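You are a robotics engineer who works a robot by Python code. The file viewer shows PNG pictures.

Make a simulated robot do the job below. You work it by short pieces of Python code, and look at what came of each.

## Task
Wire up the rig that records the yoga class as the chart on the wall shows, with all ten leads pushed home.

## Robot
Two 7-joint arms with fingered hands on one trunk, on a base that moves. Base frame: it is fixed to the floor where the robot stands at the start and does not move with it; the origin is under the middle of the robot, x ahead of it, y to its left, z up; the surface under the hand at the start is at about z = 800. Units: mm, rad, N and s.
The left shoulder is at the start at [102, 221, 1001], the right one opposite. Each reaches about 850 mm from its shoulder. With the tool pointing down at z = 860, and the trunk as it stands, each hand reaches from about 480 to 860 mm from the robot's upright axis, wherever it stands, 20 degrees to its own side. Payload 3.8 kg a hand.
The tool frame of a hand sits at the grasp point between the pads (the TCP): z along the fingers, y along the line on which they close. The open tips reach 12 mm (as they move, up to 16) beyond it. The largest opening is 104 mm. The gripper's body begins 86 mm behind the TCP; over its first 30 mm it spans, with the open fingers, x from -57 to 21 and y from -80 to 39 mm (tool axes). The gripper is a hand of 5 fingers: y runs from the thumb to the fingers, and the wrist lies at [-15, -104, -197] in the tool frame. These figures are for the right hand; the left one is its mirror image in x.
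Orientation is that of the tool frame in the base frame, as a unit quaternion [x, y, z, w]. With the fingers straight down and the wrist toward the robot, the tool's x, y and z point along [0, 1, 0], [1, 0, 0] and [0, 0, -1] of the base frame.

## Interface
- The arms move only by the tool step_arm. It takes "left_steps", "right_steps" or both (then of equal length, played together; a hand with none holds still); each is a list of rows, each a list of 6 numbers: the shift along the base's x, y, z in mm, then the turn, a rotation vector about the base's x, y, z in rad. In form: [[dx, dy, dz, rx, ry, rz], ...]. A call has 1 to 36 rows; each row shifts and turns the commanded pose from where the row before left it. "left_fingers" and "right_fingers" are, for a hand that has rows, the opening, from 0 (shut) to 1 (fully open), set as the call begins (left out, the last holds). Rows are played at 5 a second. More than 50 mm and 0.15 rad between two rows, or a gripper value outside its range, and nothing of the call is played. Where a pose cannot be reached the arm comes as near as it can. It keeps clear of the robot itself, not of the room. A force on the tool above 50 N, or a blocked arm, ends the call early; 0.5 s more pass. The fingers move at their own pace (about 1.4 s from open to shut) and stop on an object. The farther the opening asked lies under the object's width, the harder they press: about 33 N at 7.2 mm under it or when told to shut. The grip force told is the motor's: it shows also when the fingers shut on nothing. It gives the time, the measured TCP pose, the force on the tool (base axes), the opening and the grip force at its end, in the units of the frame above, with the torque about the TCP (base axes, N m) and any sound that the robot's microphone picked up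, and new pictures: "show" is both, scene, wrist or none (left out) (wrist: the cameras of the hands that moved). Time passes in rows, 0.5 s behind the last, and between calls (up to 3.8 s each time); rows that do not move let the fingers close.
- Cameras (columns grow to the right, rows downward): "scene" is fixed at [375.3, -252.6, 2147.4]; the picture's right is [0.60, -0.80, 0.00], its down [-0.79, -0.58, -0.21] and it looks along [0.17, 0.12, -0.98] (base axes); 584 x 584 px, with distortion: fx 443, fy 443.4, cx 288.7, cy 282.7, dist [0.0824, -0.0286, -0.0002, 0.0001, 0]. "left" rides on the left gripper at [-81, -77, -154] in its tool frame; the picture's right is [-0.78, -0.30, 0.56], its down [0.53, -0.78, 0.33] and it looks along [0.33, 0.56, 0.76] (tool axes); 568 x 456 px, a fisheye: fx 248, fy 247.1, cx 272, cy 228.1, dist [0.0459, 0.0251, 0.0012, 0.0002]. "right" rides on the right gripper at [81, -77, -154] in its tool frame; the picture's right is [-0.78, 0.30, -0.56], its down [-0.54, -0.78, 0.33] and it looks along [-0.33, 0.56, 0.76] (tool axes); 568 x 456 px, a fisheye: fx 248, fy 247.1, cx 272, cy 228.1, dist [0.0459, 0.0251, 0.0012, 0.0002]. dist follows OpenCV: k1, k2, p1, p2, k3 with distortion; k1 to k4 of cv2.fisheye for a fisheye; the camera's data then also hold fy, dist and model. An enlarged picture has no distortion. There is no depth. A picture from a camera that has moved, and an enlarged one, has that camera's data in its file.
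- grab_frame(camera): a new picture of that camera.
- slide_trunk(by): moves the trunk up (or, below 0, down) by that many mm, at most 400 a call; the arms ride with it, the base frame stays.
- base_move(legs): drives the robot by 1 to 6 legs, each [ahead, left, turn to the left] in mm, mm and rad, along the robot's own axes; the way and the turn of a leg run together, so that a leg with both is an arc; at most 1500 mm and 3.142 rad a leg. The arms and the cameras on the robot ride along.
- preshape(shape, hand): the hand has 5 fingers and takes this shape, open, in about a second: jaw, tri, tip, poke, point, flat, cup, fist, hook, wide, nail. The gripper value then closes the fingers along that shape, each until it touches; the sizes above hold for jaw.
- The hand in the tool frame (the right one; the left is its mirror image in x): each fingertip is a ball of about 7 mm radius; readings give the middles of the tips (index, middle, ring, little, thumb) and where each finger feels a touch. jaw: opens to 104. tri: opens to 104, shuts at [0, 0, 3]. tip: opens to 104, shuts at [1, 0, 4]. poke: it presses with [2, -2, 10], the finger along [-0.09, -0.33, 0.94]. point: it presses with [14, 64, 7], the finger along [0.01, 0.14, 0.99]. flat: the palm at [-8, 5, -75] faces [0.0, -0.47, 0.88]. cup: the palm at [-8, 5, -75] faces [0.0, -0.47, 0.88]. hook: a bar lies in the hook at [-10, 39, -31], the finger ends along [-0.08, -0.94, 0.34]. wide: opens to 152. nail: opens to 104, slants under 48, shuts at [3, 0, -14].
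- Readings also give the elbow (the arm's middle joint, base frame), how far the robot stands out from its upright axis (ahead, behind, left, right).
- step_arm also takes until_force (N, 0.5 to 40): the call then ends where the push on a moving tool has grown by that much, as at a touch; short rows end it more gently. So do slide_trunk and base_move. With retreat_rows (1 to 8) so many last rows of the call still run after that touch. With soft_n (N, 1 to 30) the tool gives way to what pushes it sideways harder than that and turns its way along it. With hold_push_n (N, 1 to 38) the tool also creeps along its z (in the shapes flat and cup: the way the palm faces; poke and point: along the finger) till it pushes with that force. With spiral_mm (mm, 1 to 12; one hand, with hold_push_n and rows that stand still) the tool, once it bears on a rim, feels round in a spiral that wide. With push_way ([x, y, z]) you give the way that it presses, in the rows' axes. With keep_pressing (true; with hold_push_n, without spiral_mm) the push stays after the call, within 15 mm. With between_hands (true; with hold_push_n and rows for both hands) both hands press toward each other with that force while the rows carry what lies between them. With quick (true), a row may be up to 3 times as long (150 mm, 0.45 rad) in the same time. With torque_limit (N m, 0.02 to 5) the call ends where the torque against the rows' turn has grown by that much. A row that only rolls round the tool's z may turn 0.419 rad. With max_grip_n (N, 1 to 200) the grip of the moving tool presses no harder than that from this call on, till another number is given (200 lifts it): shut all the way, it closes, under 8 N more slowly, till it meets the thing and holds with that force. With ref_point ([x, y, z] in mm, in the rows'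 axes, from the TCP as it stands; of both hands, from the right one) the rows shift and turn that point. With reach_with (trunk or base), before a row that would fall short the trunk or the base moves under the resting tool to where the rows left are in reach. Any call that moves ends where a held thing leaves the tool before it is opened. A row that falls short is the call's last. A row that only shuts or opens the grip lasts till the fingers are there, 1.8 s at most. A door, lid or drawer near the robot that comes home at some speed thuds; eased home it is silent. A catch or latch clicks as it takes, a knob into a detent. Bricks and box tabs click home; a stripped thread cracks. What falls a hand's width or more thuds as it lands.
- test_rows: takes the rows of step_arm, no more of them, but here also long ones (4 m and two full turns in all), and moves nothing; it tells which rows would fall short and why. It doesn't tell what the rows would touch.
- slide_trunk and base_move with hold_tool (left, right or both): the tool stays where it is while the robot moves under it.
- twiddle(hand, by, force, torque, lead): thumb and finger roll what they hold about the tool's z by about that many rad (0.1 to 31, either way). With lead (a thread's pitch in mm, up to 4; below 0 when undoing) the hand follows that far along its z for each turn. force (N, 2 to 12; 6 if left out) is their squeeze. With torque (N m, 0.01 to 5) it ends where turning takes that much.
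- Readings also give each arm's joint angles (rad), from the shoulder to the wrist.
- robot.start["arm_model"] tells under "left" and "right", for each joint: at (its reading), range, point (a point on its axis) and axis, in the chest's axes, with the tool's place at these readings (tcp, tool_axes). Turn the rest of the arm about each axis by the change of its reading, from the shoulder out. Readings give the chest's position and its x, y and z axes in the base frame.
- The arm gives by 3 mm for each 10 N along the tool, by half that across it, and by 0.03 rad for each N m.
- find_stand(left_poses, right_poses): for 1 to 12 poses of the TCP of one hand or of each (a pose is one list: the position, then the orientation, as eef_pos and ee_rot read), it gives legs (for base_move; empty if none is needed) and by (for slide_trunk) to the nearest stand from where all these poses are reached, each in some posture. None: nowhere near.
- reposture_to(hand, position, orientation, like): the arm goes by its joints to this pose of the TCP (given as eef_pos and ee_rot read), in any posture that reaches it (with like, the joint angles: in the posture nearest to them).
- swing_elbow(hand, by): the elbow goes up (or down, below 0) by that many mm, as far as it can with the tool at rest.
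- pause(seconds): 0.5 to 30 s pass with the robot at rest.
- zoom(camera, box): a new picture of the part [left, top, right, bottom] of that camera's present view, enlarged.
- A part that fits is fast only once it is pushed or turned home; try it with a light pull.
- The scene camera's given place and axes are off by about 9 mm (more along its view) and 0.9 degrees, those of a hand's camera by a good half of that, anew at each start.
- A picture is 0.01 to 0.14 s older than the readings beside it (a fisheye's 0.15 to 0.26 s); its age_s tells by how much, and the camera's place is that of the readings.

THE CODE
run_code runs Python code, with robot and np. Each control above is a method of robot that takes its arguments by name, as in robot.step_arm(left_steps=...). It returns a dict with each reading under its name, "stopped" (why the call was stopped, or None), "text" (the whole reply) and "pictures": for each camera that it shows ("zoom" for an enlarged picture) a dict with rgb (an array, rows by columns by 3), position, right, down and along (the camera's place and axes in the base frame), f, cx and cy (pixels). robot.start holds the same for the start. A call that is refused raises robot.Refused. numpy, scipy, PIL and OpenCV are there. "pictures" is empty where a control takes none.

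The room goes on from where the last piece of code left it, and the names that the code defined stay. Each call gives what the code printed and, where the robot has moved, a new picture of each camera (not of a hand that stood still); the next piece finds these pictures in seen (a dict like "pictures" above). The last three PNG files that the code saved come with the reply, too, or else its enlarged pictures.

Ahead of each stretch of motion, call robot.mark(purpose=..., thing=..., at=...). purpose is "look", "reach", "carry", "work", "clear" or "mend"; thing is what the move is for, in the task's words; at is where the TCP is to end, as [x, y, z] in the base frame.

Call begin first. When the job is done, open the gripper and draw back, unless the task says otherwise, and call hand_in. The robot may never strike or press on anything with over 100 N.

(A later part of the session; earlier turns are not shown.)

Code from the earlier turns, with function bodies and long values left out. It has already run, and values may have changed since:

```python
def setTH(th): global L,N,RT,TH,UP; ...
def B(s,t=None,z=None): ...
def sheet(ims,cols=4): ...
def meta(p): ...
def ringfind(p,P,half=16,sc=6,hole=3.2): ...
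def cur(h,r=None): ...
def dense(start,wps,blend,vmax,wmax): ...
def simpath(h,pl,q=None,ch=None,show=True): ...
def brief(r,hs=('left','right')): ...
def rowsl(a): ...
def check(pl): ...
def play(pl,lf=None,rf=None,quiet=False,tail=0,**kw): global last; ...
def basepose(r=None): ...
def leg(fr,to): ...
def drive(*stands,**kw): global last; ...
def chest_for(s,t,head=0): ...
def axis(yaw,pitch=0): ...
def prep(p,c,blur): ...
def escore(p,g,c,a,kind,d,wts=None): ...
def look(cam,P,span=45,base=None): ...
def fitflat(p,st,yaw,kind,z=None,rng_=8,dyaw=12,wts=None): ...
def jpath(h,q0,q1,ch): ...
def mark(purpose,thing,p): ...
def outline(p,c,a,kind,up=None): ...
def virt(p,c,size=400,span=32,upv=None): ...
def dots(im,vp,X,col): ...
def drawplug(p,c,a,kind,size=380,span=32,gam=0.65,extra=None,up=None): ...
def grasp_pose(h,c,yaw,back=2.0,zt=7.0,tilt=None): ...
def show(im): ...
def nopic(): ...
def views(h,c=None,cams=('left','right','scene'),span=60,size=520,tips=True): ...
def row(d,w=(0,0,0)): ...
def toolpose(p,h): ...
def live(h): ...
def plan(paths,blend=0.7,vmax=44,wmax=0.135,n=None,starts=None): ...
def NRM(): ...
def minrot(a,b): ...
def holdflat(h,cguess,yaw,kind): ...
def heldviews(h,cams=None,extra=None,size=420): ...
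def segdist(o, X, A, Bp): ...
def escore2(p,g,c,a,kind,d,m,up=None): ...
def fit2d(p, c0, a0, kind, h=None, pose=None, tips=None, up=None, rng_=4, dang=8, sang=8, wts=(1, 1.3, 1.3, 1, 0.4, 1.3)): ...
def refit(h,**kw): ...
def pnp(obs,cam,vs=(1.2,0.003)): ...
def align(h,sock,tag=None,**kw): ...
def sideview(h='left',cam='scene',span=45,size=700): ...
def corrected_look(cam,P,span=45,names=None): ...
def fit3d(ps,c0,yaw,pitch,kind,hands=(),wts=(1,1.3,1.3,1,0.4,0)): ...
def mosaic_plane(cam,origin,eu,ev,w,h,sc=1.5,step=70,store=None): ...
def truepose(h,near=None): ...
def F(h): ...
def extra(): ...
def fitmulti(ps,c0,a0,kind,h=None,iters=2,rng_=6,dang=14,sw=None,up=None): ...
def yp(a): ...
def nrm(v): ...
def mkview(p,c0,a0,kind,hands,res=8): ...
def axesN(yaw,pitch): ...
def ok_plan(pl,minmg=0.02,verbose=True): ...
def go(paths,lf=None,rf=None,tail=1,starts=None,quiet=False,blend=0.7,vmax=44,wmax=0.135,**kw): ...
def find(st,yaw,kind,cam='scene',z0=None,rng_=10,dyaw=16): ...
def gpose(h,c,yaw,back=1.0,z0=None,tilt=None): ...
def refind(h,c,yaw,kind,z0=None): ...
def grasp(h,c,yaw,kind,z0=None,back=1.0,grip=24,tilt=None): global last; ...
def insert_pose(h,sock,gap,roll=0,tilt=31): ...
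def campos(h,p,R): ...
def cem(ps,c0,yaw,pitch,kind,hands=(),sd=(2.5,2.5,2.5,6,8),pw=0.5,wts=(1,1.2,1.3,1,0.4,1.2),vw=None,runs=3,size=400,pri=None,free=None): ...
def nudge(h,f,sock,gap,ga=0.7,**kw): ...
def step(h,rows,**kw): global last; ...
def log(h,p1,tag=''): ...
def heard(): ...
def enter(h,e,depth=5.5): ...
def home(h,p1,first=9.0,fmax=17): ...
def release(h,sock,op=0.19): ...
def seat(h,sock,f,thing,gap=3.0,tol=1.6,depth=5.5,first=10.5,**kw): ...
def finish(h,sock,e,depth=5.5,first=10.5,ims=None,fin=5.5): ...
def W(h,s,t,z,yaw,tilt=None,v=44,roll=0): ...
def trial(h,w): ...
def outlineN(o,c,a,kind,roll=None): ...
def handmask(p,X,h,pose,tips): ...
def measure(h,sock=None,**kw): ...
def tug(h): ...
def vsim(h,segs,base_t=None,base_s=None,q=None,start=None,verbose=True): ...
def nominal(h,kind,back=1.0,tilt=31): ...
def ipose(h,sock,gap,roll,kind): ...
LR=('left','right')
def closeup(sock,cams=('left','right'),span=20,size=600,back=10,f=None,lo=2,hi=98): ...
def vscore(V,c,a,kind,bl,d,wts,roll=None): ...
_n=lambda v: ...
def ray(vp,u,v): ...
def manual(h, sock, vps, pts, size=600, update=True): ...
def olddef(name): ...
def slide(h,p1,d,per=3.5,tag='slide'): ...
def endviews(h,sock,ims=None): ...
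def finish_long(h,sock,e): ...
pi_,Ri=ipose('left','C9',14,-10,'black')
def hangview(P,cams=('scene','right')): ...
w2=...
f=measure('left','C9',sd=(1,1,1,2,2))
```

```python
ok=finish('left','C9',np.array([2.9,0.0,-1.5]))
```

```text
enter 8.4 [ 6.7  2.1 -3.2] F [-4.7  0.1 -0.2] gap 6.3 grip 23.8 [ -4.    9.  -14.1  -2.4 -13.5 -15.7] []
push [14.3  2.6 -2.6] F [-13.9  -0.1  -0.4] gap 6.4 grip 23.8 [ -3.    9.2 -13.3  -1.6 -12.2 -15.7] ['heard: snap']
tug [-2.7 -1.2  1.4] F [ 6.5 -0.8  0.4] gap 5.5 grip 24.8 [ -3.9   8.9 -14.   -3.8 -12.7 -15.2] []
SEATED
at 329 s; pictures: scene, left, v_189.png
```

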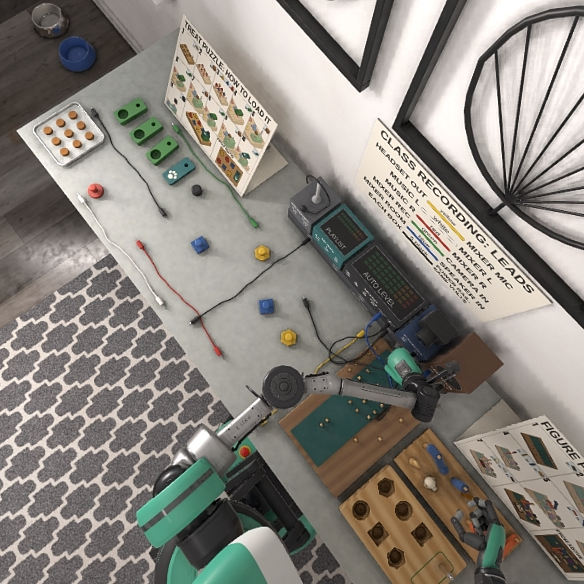

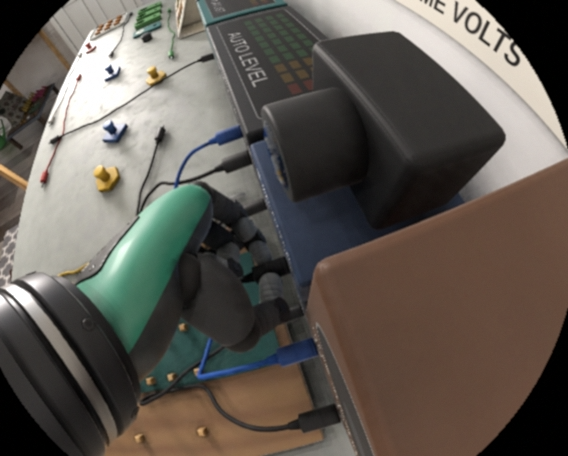

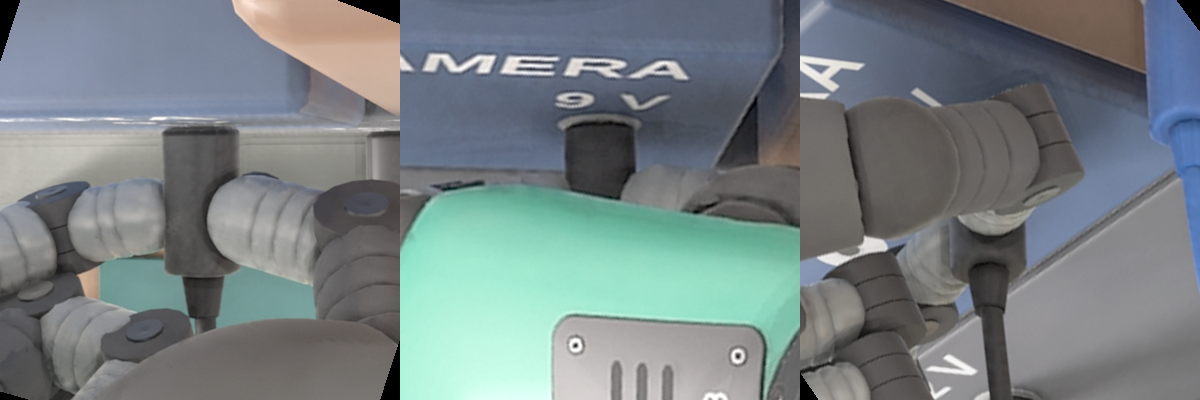

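```python
side=W('left',590,-170,972,-86,42)
mark('clear','black lead at CAMERA 9V',side[0])
ret=release('left','C9',0.17)
go({'left':ret+[W('left',650,-270,985,-35,36,roll=-5),side]},tail=0)
cc,yc,im=find((620,-25),58,'black',rng_=22,dyaw=25)
pgc,Rgc=gpose('right',cc,yc)
mark('reach','black lead for 9 V, free plug',pgc)
drive((72,25))
show(im)
trial('right',[W('right',610,-70,910,70,34),(pgc+UP*18,Rgc,25)])
```

```text
released [ 0.4  0.2 -0.2] 18.7 []
left sim err 0.0 margin,row,joint (0.31, 13, 4) q [ 1.43  1.5  -1.27  2.06 -1.45  0.64 -2.34] elbow [ 181.  111. 1109.]
left T [ 589.1 -167.3  971.7] yaw -86.0 pitch 10.7 F [-0.4 -0.5  0. ] gap 18.5 grip 0.1 q [ 1.62  1.51 -1.48  2.06 -1.45  0.62 -2.35]
  t 334.5 stopped: None | left joints allow a turn about the tool's z of: [0.175, -5.76]
scene black [634.8  -4.9 806.2] 70.7 score 31.2
base [75.2 26.3] 0.43
left T [591.  256.4 971.7] yaw -86.0 pitch 10.8 F [0.3 0.2 0.3] gap 18.5 grip 0.0 q [ 1.62  1.51 -1.48  2.06 -1.45  0.62 -2.34]
right T [ 594.9 -203.1  975.4] yaw 86.7 pitch 11.0 F [0.8 0.4 0.1] gap 17.9 grip 0.0 q [ 2.24  1.5  -2.11  2.05 -1.39  0.59 -2.38]
  t 337.7 stopped: None | 
right sim err 0.0 margin,row,joint (0.17, 12, 5) q [ 1.32  0.73 -1.51  1.91 -2.7   1.04 -1.18] elbow [ 355. -367. 1018.]
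    12 every row is in reach | right fingertips at the last pose, as now bent (base frame): [[626.0, -178.0, 830.0], [594.0, -189.0, 853.0]
at 338 s; pictures: scene, right, left, v_190.png
```

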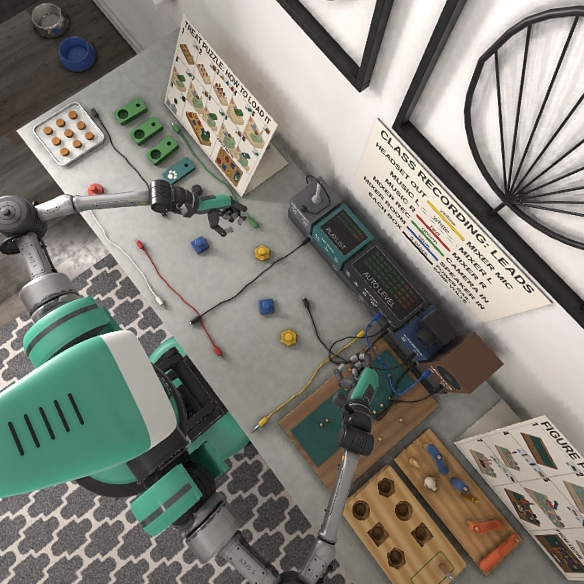

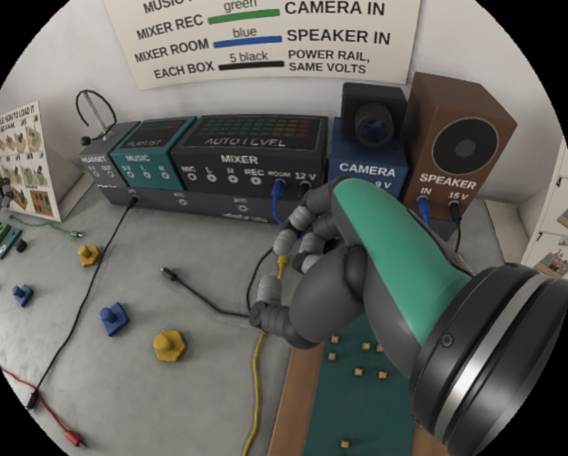

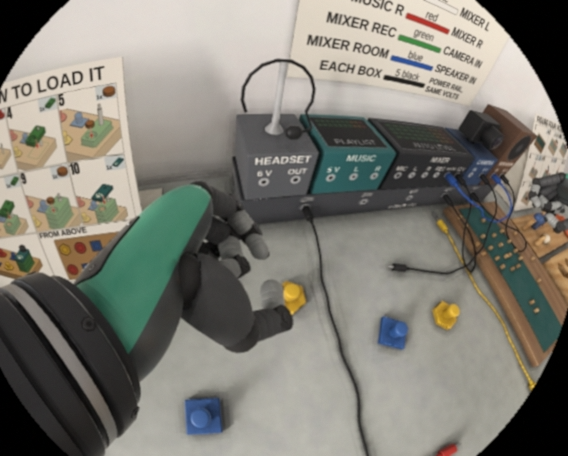

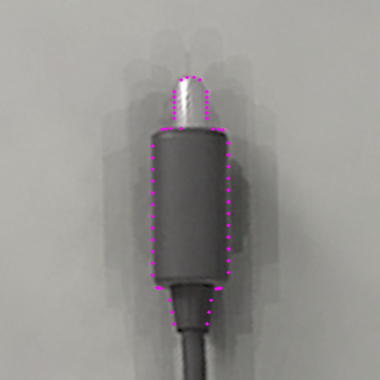

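```python
go({'right':[W('right',615,-50,905,74,34),(pgc+UP*18,Rgc,25)]},rf=0.22)
c,y,im=refind('right',cc,yc,'black'); show(im)
```

```text
right sim err 0.0 margin,row,joint (0.17, 11, 5) q [ 1.32  0.73 -1.51  1.91 -2.7   1.04 -1.17] elbow [ 355. -367. 1018.]
right T [636.1  -2.8 816.5] yaw 71.1 pitch 0.4 F [ 0.4 -0.1 -0.3] gap 22.9 grip 0.1 q [ 1.77  0.66 -2.03  1.91 -2.64  0.88 -0.82]
  t 340.3 stopped: None | right joints allow a turn about the tool's z of: [6.283, -0.349]
right sees [636.4  -3.6 806.2] (71.1, 0.1) moved [1.6 1.3 0. ] [27.9, 30.2] roll 18
at 340 s; pictures: scene, right, left, v_191.png
```

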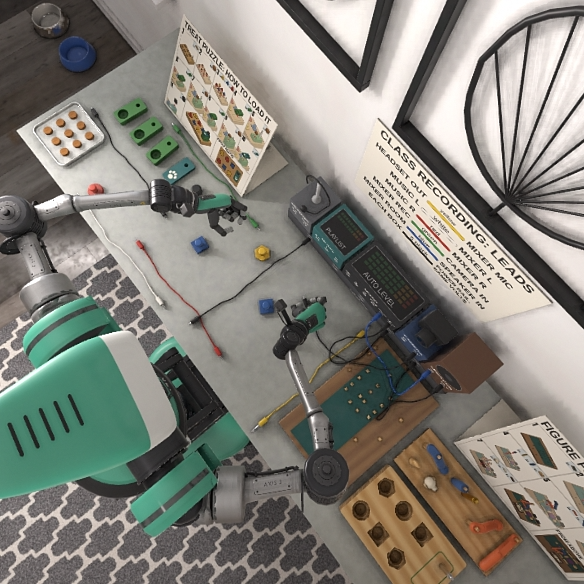

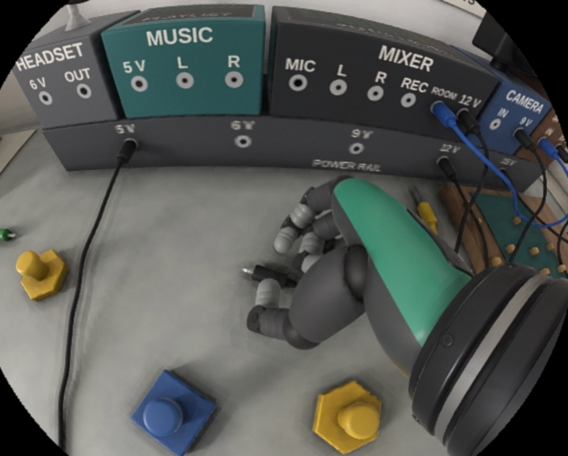

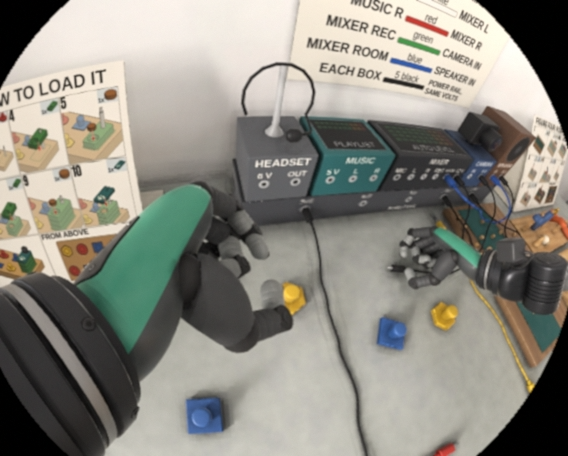

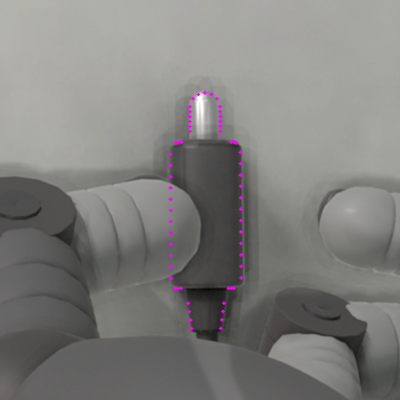

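```python
grasp('right',c,y,'black')
pi_,Ri=insert_pose('right','P9',12,roll=-10)
p0,R0=live('right')
w=[(p0+UP*16,R0,9),W('right',660,-50,845,38,31,30,roll=-4),(pi_-N*25+UP*8,Ri,30),(pi_+UP*2,Ri,12)]
mark('carry','black lead to rail 9V',pi_)
go({'right':w},tail=2)
f=measure('right','P9',sd=(1.3,1.3,1.6,3,6))
show(sheet(f['ims'],3))
```

```text
touch [ 0.9 -1.4 -1.2] [ 0.1 -0.1  1.2] [[-2.9, 21.1, -8.1], [-11.7, -1.1, -25.0], None, None, [-2.4, -22.1, -8.7]] []
shut [ 1.5 -2.4 -1.1] [ 0.3 -0.3  3.7] gap 11.5 grip 20.9 [  3.2  11.  -14.6   3.1 -15.2 -15.7] [[1.0, 8.6, -10.0], None, None, None, [-0.2, -12.8, -12.4]] []
right sim err 0.0 margin,row,joint (0.14, 5, 5) q [ 1.74  0.11 -2.06  1.11 -2.17  1.65 -0.32] elbow [ 431. -201. 1100.]
right T [ 732.9 -102.   823. ] yaw -0.1 pitch -1.9 F [-0.8  0.3 -0.6] gap 6.6 grip 10.9 q [ 1.61  0.16 -1.85  1.12 -2.38  1.73 -0.39]
  t 347.2 stopped: None | left_mean force: [-0.17, 0.29, 0.29] | right_mean force: [-0.02, 0.33, -0.26] | right_touch: [[2.9, 5.2, -13.1], -, -, -, [3.1, -7.4, -15.5]] | right joints allow a turn about the tool's z of: [4.014, -1.571]
right rings [7, None, 6] scores [50.5, 51.6, 54.6] change [-0.5 -1.6 -0.8] yaw,pitch (2.2, 0.3) was (0.2, 0.1) in hand [  2.1  -0.  -10.7] [ 0.88 -0.03  0.48]
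   socket - tip (s,t,z) [14.42 -0.51  1.97]
at 347 s; pictures: scene, right, v_195.png
```

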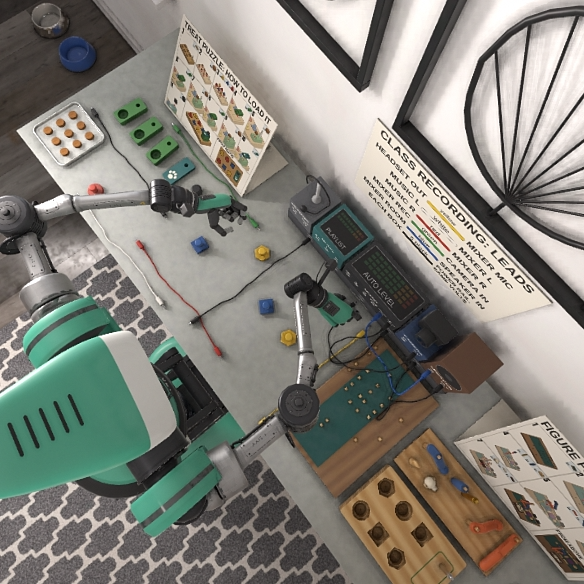

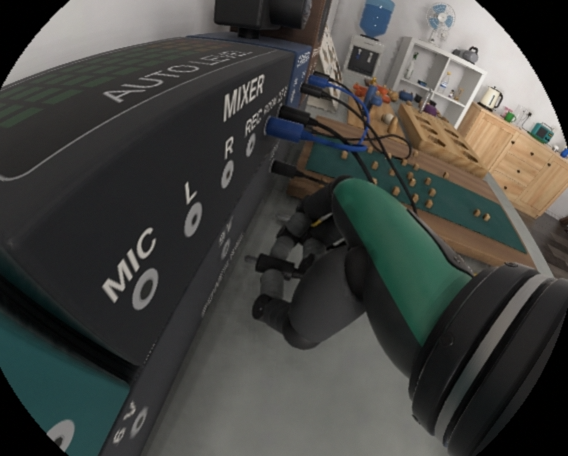

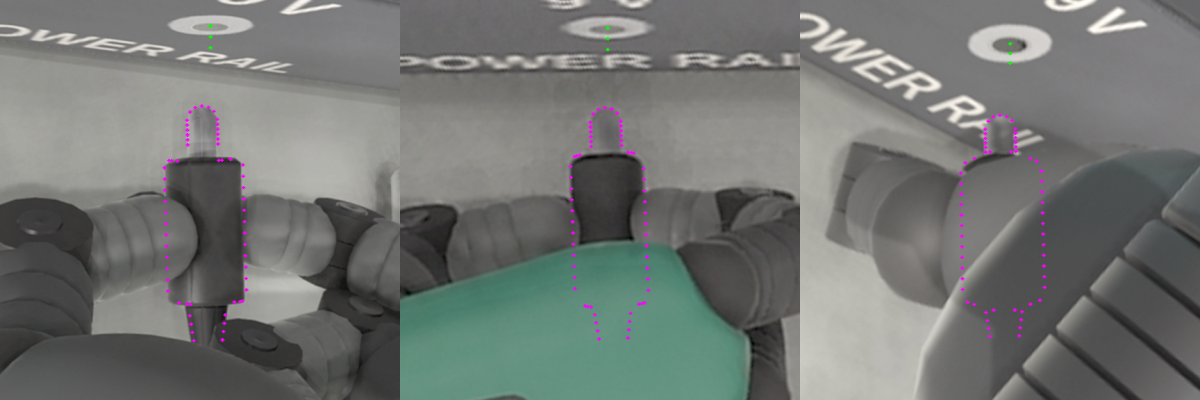

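```python
mark('work','black lead into rail 9V',f['tp']+N*(f['e'][0]+9.5))
nudge('right',f,'P9',3.0,0.7)
f=measure('right','P9',sd=(1,1,1,2,2))
vps=closeup('P9',cams=('right','scene','left'),back=10,span=20,size=480)
```

```text
right T [ 745.9 -102.6  824.5] yaw -1.4 pitch -1.9 F [-0.3  0.6 -0.5] gap 6.6 grip 10.6 q [ 1.61  0.12 -1.84  1.02 -2.37  1.71 -0.42]
  t 348.7 stopped: None | left_mean force: [-0.08, 0.19, 0.41] | right_mean force: [-0.25, -0.51, 0.21] | right_touch: [[2.9, 5.6, -13.3], -, -, -, [3.1, -6.8, -15.0]] | right joints allow a turn about the tool's z of: [0.873, -1.571]
right rings [6, None, 6] scores [42.8, 43.0, 43.6] change [0.1 0.2 0.4] yaw,pitch (0.6, 0.8) was (0.8, 0.3) in hand [  2.4  -0.1 -11. ] [ 0.88 -0.03  0.47]
   socket - tip (s,t,z) [ 2.31  0.31 -0.67]
at 349 s; pictures: scene, right, v_201.png
```

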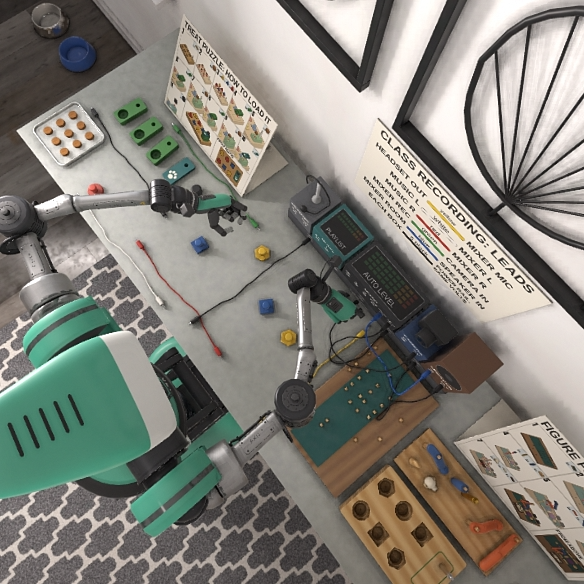

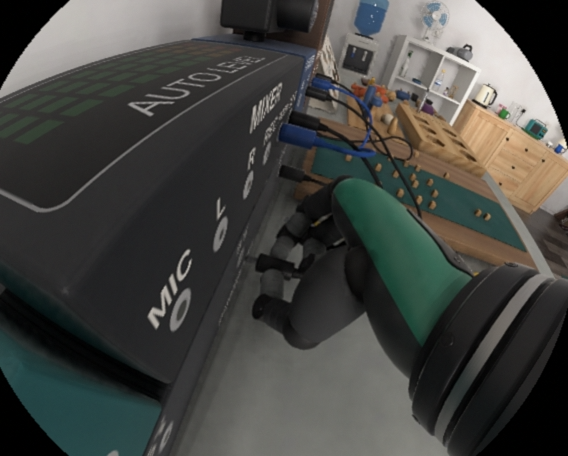

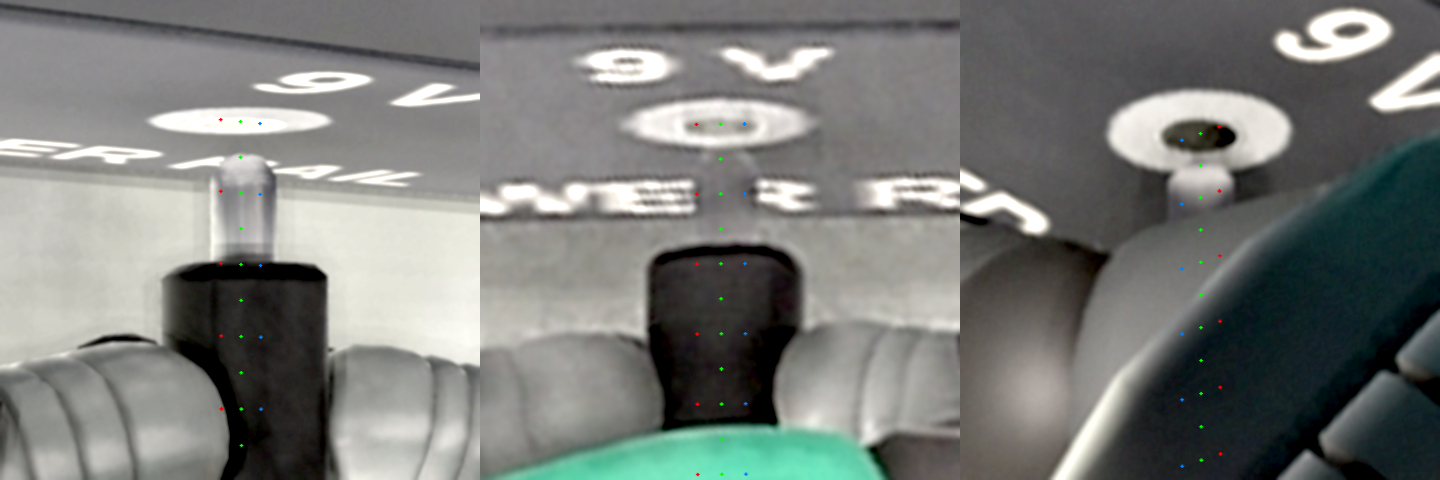

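```python
ok=finish('right','P9',np.array([2.4,0.7,0.0]))
cg,yg,im=find((665,298),-90,'green',rng_=10,dyaw=14)
```

```text
enter 7.9 [ 7.4 -0.3  0.9] F [-4.1 -1.  -0.4] gap 6.7 grip 23.4 [  2.2  10.  -13.5   1.6 -11.7 -16. ] []
push [14.5 -0.2  0.1] F [-10.9  -1.2  -1.5] gap 6.7 grip 23.9 [  2.2  10.  -13.5   1.1 -11.5 -15.7] ['heard: snap']
tug [-1.6  0.5  0.6] F [ 6.9  0.2 -2.7] gap 6.0 grip 24.2 [  2.2  10.  -13.5   3.  -11.4 -16.3] []
SEATED
scene green [666.3 294.8 806.2] -89.5 score 27.6
at 353 s; pictures: scene, right, v_202.png
```

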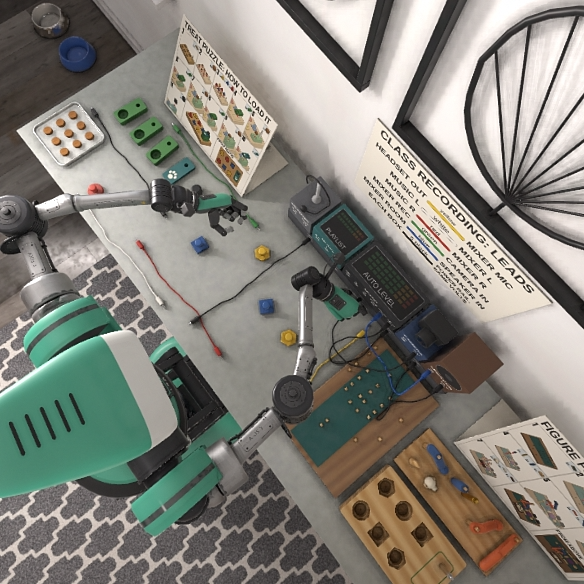

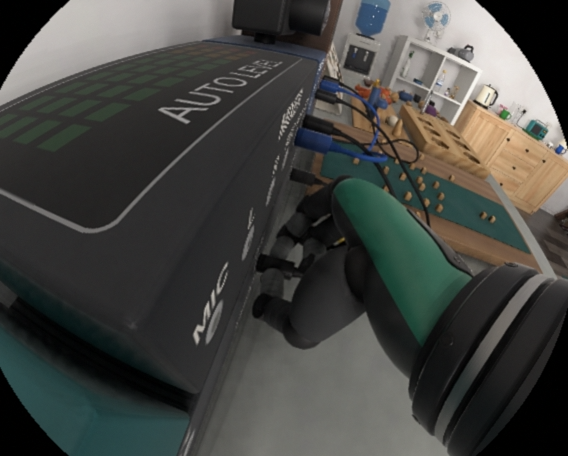

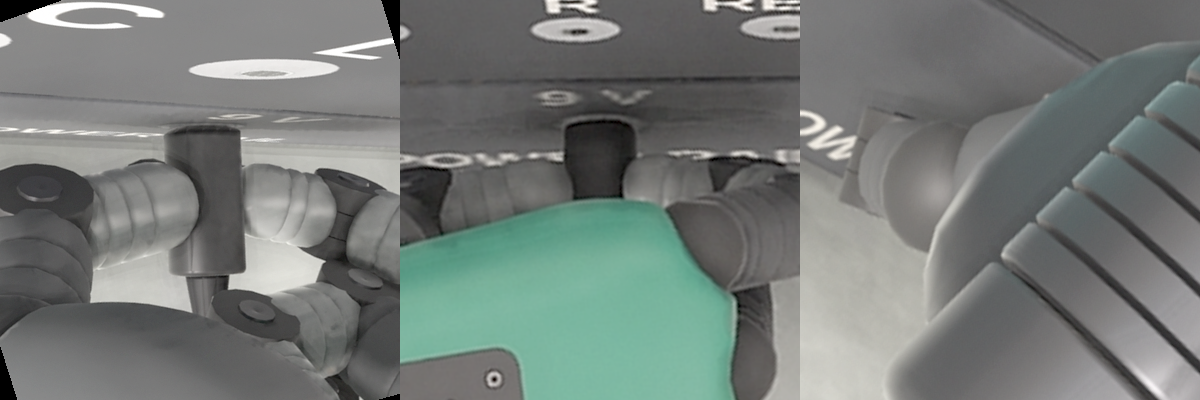

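```python
pgg,Rgg=gpose('left',cg,yg)
obs=W('right',590,-205,972,86,42)
mark('clear','black lead at rail 9V',obs[0])
ret=release('right','P9',0.17)
mark('reach','green lead, right plug',pgg)
go({'right':ret+[W('right',660,-100,930,25,34,roll=-5),obs],'left':[W('left',640,275,905,-89,34,20),(pgg+UP*18,Rgg,12)]},lf=0.22)
c,y,im=refind('left',cg,yg,'green'); show(im)
```

```text
released [ 0.4  0.1 -0.1] 17.9 []
right sim err 0.0 margin,row,joint (0.27, 13, 4) q [ 1.45  1.53 -1.3   2.08 -1.45  0.63 -2.34] elbow [ 181. -487. 1112.]
left sim err 0.0 margin,row,joint (0.3, 17, 7) q [ 1.06  1.15 -1.11  1.59 -1.59  0.61 -2.7 ] elbow [ 253.  502. 1036.]
right T [ 587.2 -204.2  970.1] yaw 86.0 pitch 10.8 F [ 0.5 -0.5 -0.4] gap 17.9 grip 0.1 q [ 2.06  1.53 -1.93  2.08 -1.44  0.59 -2.34]
left T [667.8 292.4 812.9] yaw -89.3 pitch 0.2 F [ 0.3 -0.   0.2] gap 22.0 grip 0.1 q [ 1.42  1.18 -1.58  1.58 -1.42  0.47 -2.73]
  t 358.0 stopped: None | left joints allow a turn about the tool's z of: [0.0, -2.443] | right joints allow a turn about the tool's z of: [5.76, -0.175]
left sees [666.2 294.6 806.2] (-89.7, -0.0) moved [-0.1 -0.2 -0. ] [30.9, 30.9] roll -11
at 358 s; pictures: scene, right, left, v_203.png
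```

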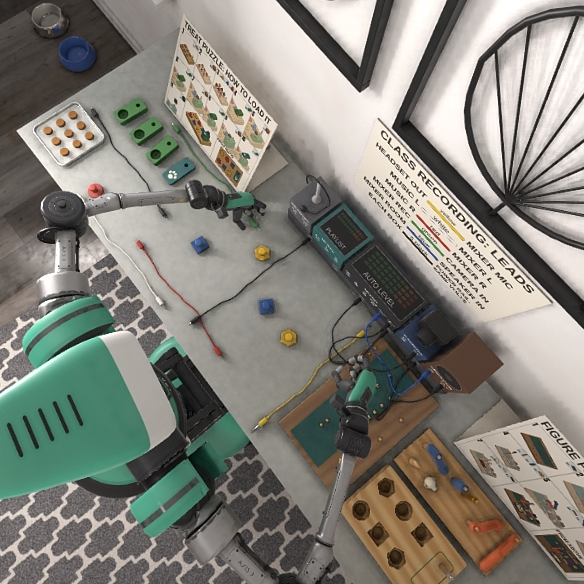

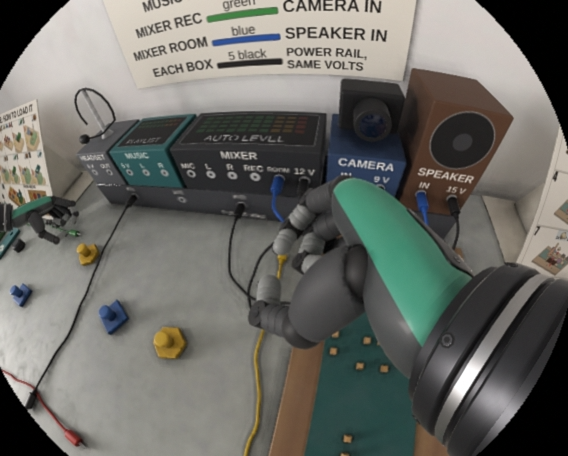

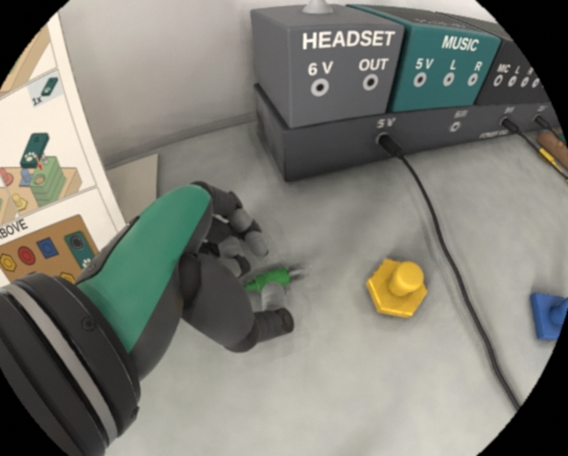

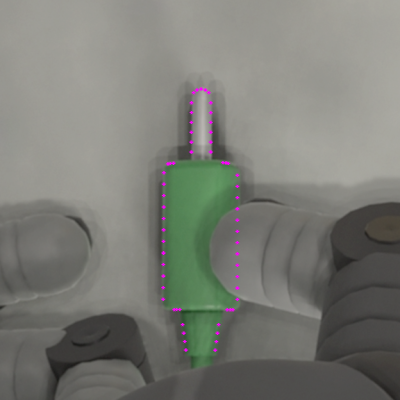

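```python
grasp('left',c,y,'green')
p0,R0=live('left')
w1=[(p0+UP*16,R0,9),W('left',650,293,890,-88,45,30),W('left',640,305,1085,-84,74),W('left',636,320,1298,-82,88),W('left',665,55,1300,-80,88,40)]
pi_,Ri=ipose('left','REC',13,-27,'green')
mark('carry','green lead to MIXER REC',pi_)
go({'left':w1},tail=0,blend=1.2)
drive((72,-235),hold_tool='left')
hangview(B(658,95,890))
```

```text
touch [-1.9  0.3 -1.6] [0.3 0.4 2.1] [[3.1, 21.9, -8.2], [12.2, 0.4, -23.5], None, None, [2.3, -21.9, -6.9]] []
shut [-1.4  0.  -1.9] [ 0.  -0.2  2.9] gap 9.6 grip 24.3 [ -3.6   9.8 -14.3  -3.1 -14.1 -15.1] [[-3.4, 6.1, -13.0], [11.0, 2.7, -25.1], None, None, [-2.2, -9.6, -12.8]] []
left sim err 0.0 margin,row,joint (0.14, 9, 7) q [ 1.63  0.82 -0.92  1.82 -1.91  0.63 -1.25] elbow [ 351.  445. 1111.]
left T [ 664.6   54.9 1300.6] yaw -80.4 pitch 56.9 F [ 0.5 -0.2 -0.3] gap 6.7 grip 10.5 q [ 2.03  0.94 -1.43  1.82 -1.8   0.38 -1.12]
  t 366.8 stopped: None | left_touch: [[-3.2, 4.8, -13.2], -, -, -, [-3.6, -7.4, -15.2]] | left joints allow a turn about the tool's z of: [2.793, -2.443]
base [  72.  -230.1] -0.94
left T [ 665.9   51.6 1299.2] yaw -80.9 pitch 57.1 F [-0.2 -0.3  0.3] gap 6.7 grip 11.2 q [ 1.71  1.29 -1.04  1.5  -0.72  0.75 -2.35]
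right T [ 580.3 -470.4  971. ] yaw 85.0 pitch 10.8 F [-0.2  0.6 -0.3] gap 17.9 grip 0.0 q [ 2.05  1.52 -1.94  2.08 -1.44  0.59 -2.34]
  t 372.5 stopped: None | left_touch: [[-2.6, 5.0, -13.4], -, -, -, [-2.7, -8.5, -15.2]]
at 373 s; pictures: scene, right, left, v_204.png
```

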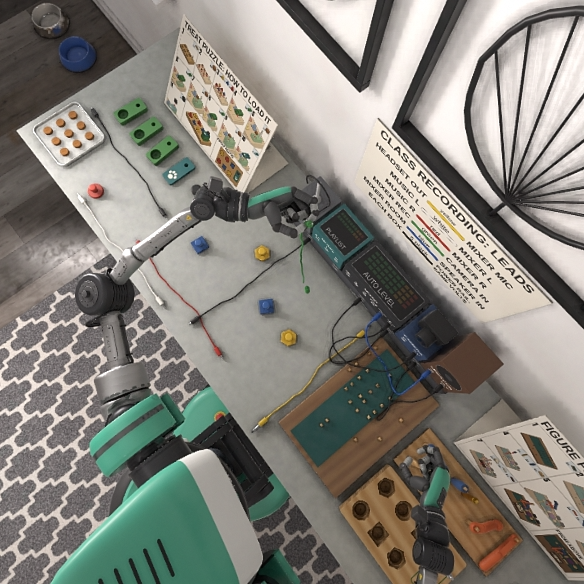

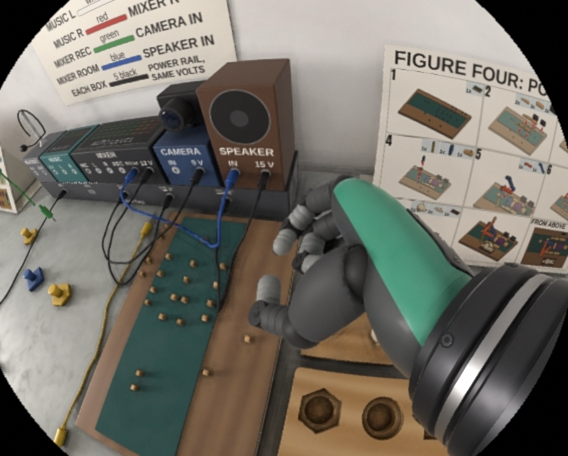

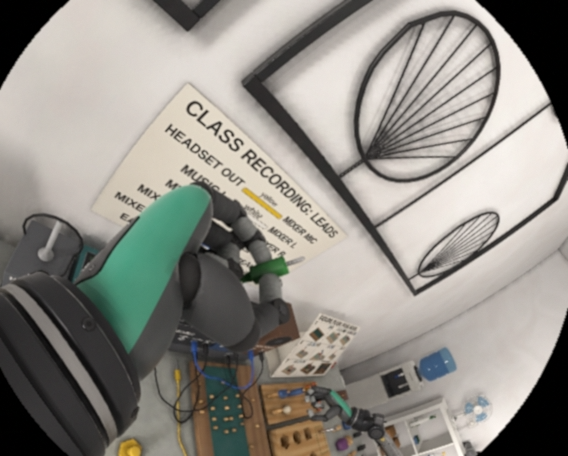

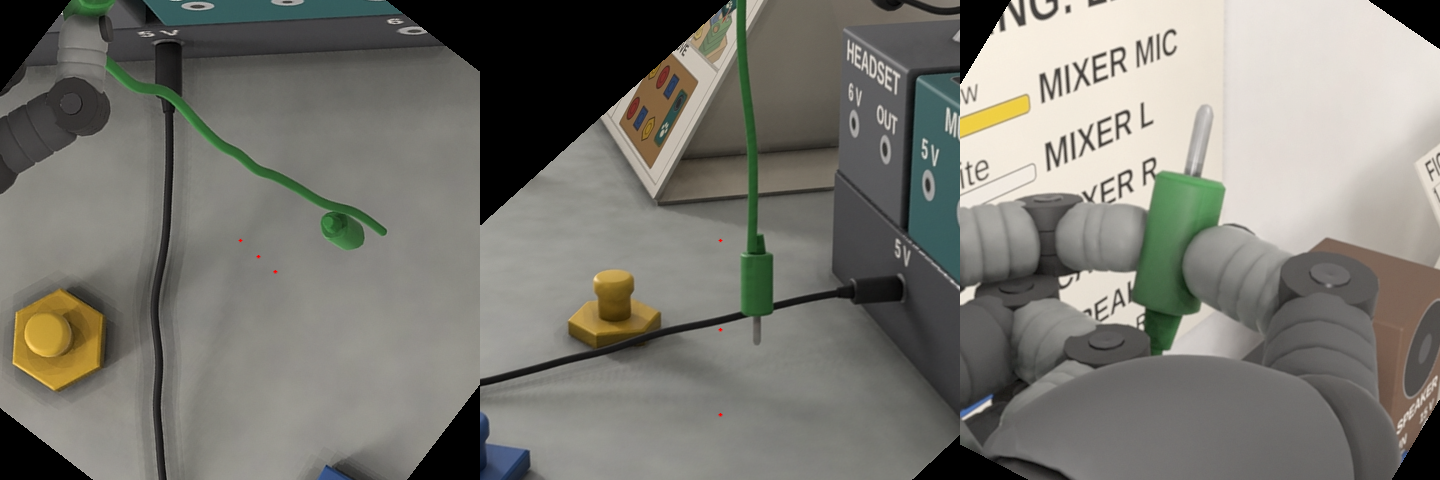

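```python
w2=[W('left',668,46,1252,-80,88,20),W('left',668,40,1222,-80,88,8),W('left',668,-45,1162,-74,76,26),W('left',655,-165,1040,-42,52,36,roll=-8),(pi_-N*35+UP*25,Ri,36),(pi_-UP*1,Ri,14)]
go({'left':w2},tail=2)
f=measure('left','REC',cams=LR,sd=(1.3,1.3,1.6,3,6))
show(sheet(f['ims'],2))
```

```text
left sim err 0.0 margin,row,joint (0.36, 16, 4) q [ 1.79  0.47 -1.75  1.41 -1.97  1.39 -0.27] elbow [ 408.   90. 1126.]
left T [ 728.4 -136.3  889.3] yaw -1.0 pitch -1.7 F [ 0.2  0.5 -0.5] gap 6.8 grip 10.7 q [ 1.56  0.48 -1.44  1.42 -2.19  1.53 -0.35]
  t 383.2 stopped: None | left_mean force: [0.24, -0.26, 0.19] | left_touch: [[-4.7, 5.1, -12.6], -, -, -, [-4.1, -7.7, -13.8]] | right_mean force: [-0.26, -0.38, -0.21] | left joints allow a turn about the tool's z of: [1.222, -3.665]
left rings [8, 3] scores [45.4, 46.8, 45.6] change [ 0.8 -0.3  1.8] yaw,pitch (-0.3, 14.8) was (-0.0, 0.1) in hand [ -4.5  -2.5 -12.2] [-0.95 -0.12  0.27]
   socket - tip (s,t,z) [14.01  0.48 -6.75]
at 383 s; pictures: scene, left, v_208.png
```

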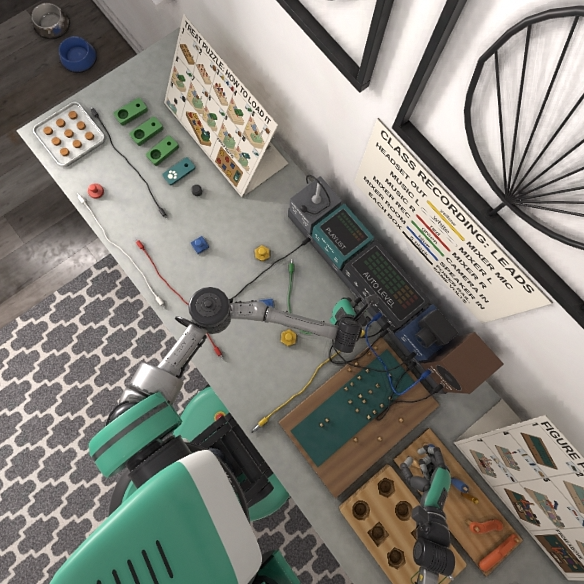

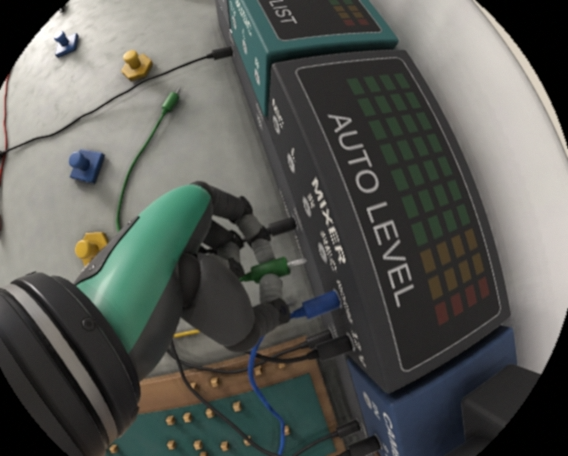

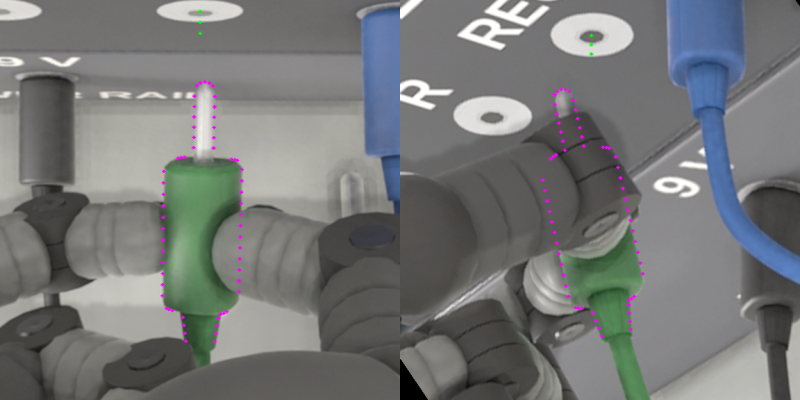

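```python
mark('work','green lead into MIXER REC',f['tp']+N*(f['e'][0]+14))
nudge('left',f,'REC',4.5,0.82)
f=measure('left','REC',cams=LR,sd=(1,1,1,2,2))
vps=closeup('REC',cams=('left','right'),back=22,span=30,size=600)
```

```text
left T [ 734.8 -136.8  888.5] yaw -0.6 pitch -13.8 F [-0.1 -0.9  0.7] gap 6.9 grip 10.5 q [ 1.6   0.35 -1.41  1.13 -2.04  1.63 -0.55]
  t 384.7 stopped: None | left_mean force: [0.16, 0.27, -0.34] | left_touch: [[-3.8, 4.4, -13.3], -, -, -, [-4.0, -8.5, -15.2]] | right_mean force: [0.11, -0.14, -0.06] | left joints allow a turn about the tool's z of: [4.014, -0.873]
left rings [0, 2] scores [29.0, 29.2, 29.5] change [-0.3 -0.7 -1.8] yaw,pitch (4.8, 2.0) was (0.1, 2.6) in hand [ -3.3  -1.2 -11.2] [-0.97 -0.04  0.25]
   socket - tip (s,t,z) [ 5.51 -2.78  0.75]
at 385 s; pictures: scene, left, v_214.png
```

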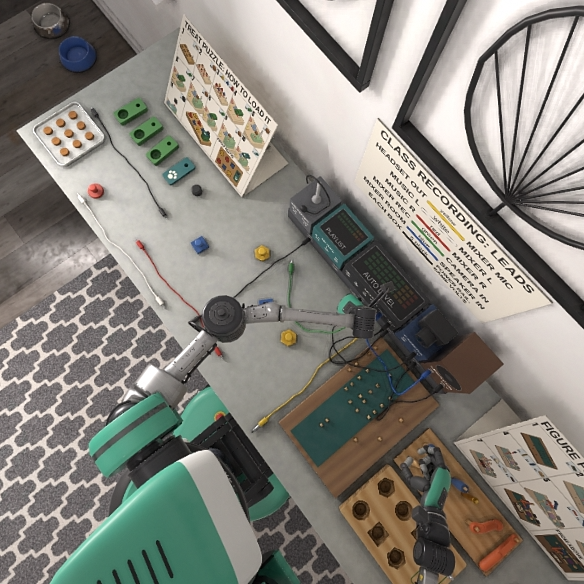

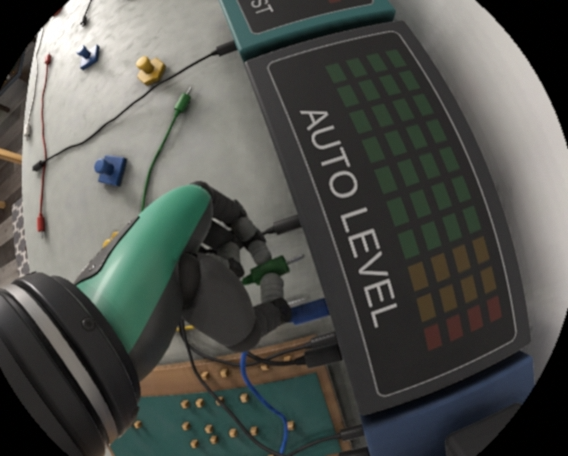

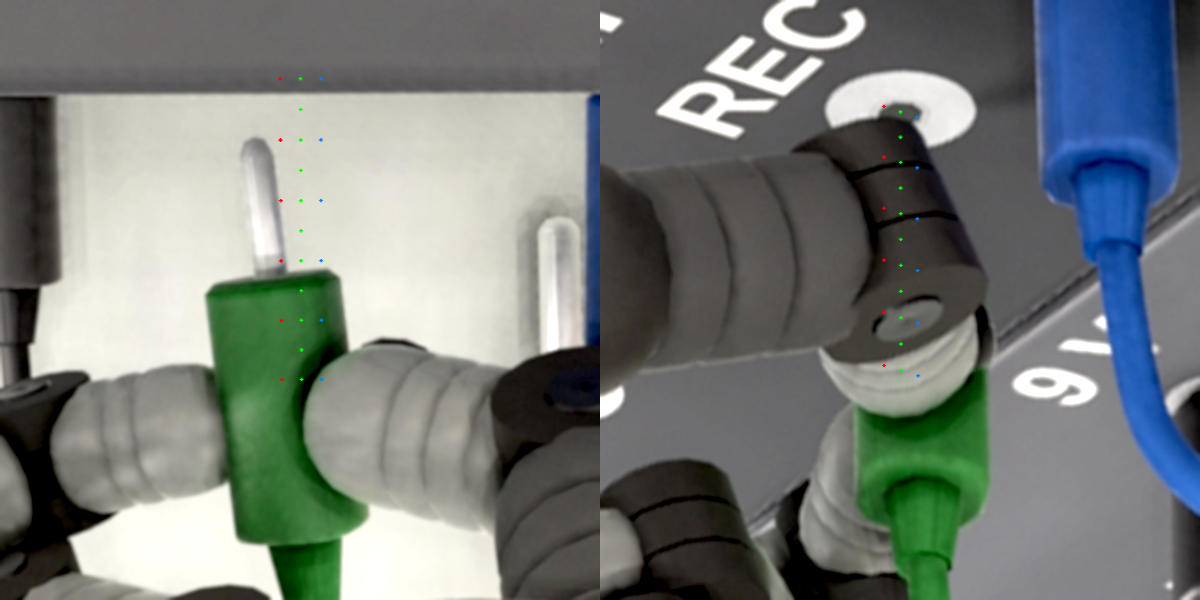

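```python
ob=W('right',675,-520,965,94,42,30)
mark('look','green plug tip at MIXER REC',ob[0])
go({'right':[ob]},tail=1)
vps=closeup('REC',cams=('left','scene','right'),back=20,span=28,size=500)
```

```text
right sim err 0.0 margin,row,joint (0.08, 6, 7) q [ 1.35  1.18 -1.12  1.47 -1.14  0.88 -2.92] elbow [ 256. -718. 1081.]
right T [ 674.5 -519.2  965.9] yaw 94.1 pitch 10.9 F [ 0.9 -0.2  0.4] gap 17.9 grip 0.0 q [ 1.74  1.21 -1.62  1.47 -0.92  0.77 -3.  ]
  t 386.6 stopped: None | left_touch: [[-3.9, 5.6, -13.8], -, -, -, [-4.0, -7.2, -14.5]] | right joints allow a turn about the tool's z of: [2.269, 0.0]
at 387 s; pictures: scene, right, v_217.png
```

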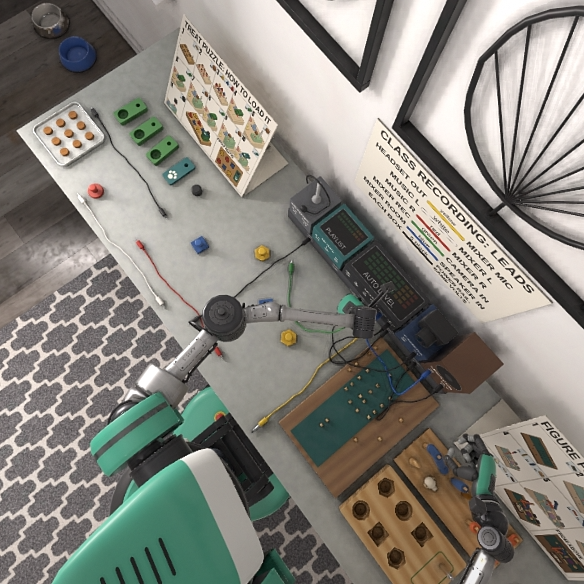

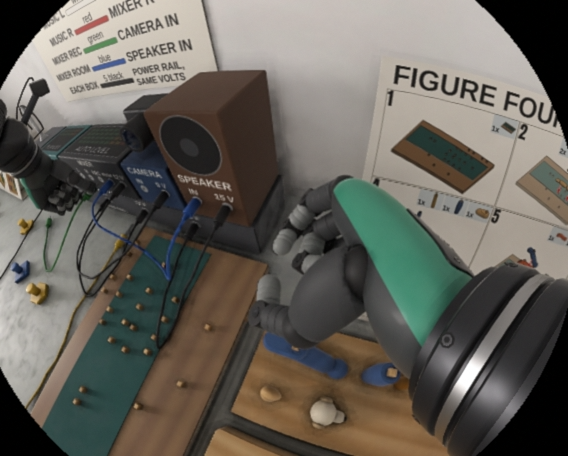

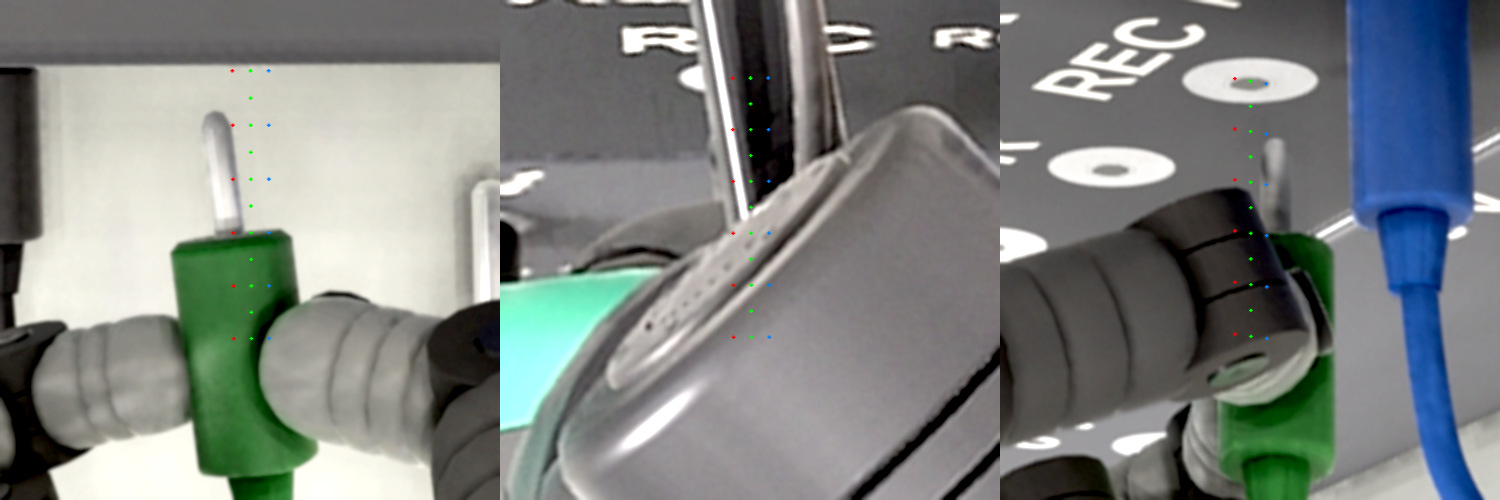

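```python
g=manual('left','REC',[vps[0],vps[2]],[(215,111,260,470),(775,139,777,458)],size=500)
nudge('left',g,'REC',3.5,0.85)
vps=closeup('REC',cams=('left','right'),back=20,span=28,size=600)
```

```text
manual: socket - tip [ 4.66 -3.73  5.16] yaw,pitch (6.9, -3.4) in hand [-2.8 -0.6 -8.3] [-0.95  0.03  0.32]
left T [ 735.2 -139.5  892.4] yaw -5.9 pitch -11.1 F [ 0.4  0.  -1. ] gap 6.5 grip 10.5 q [ 1.61  0.4  -1.41  1.22 -2.05  1.59 -0.59]
  t 387.9 stopped: None | left_mean force: [0.13, 0.22, -0.38] | left_touch: [[-2.9, 4.8, -12.4], -, -, -, [-2.9, -8.3, -14.5]] | right_mean force: [0.42, 0.11, 0.11] | left joints allow a turn about the tool's z of: [3.84, -1.047]
at 388 s; pictures: scene, left, v_221.png
```

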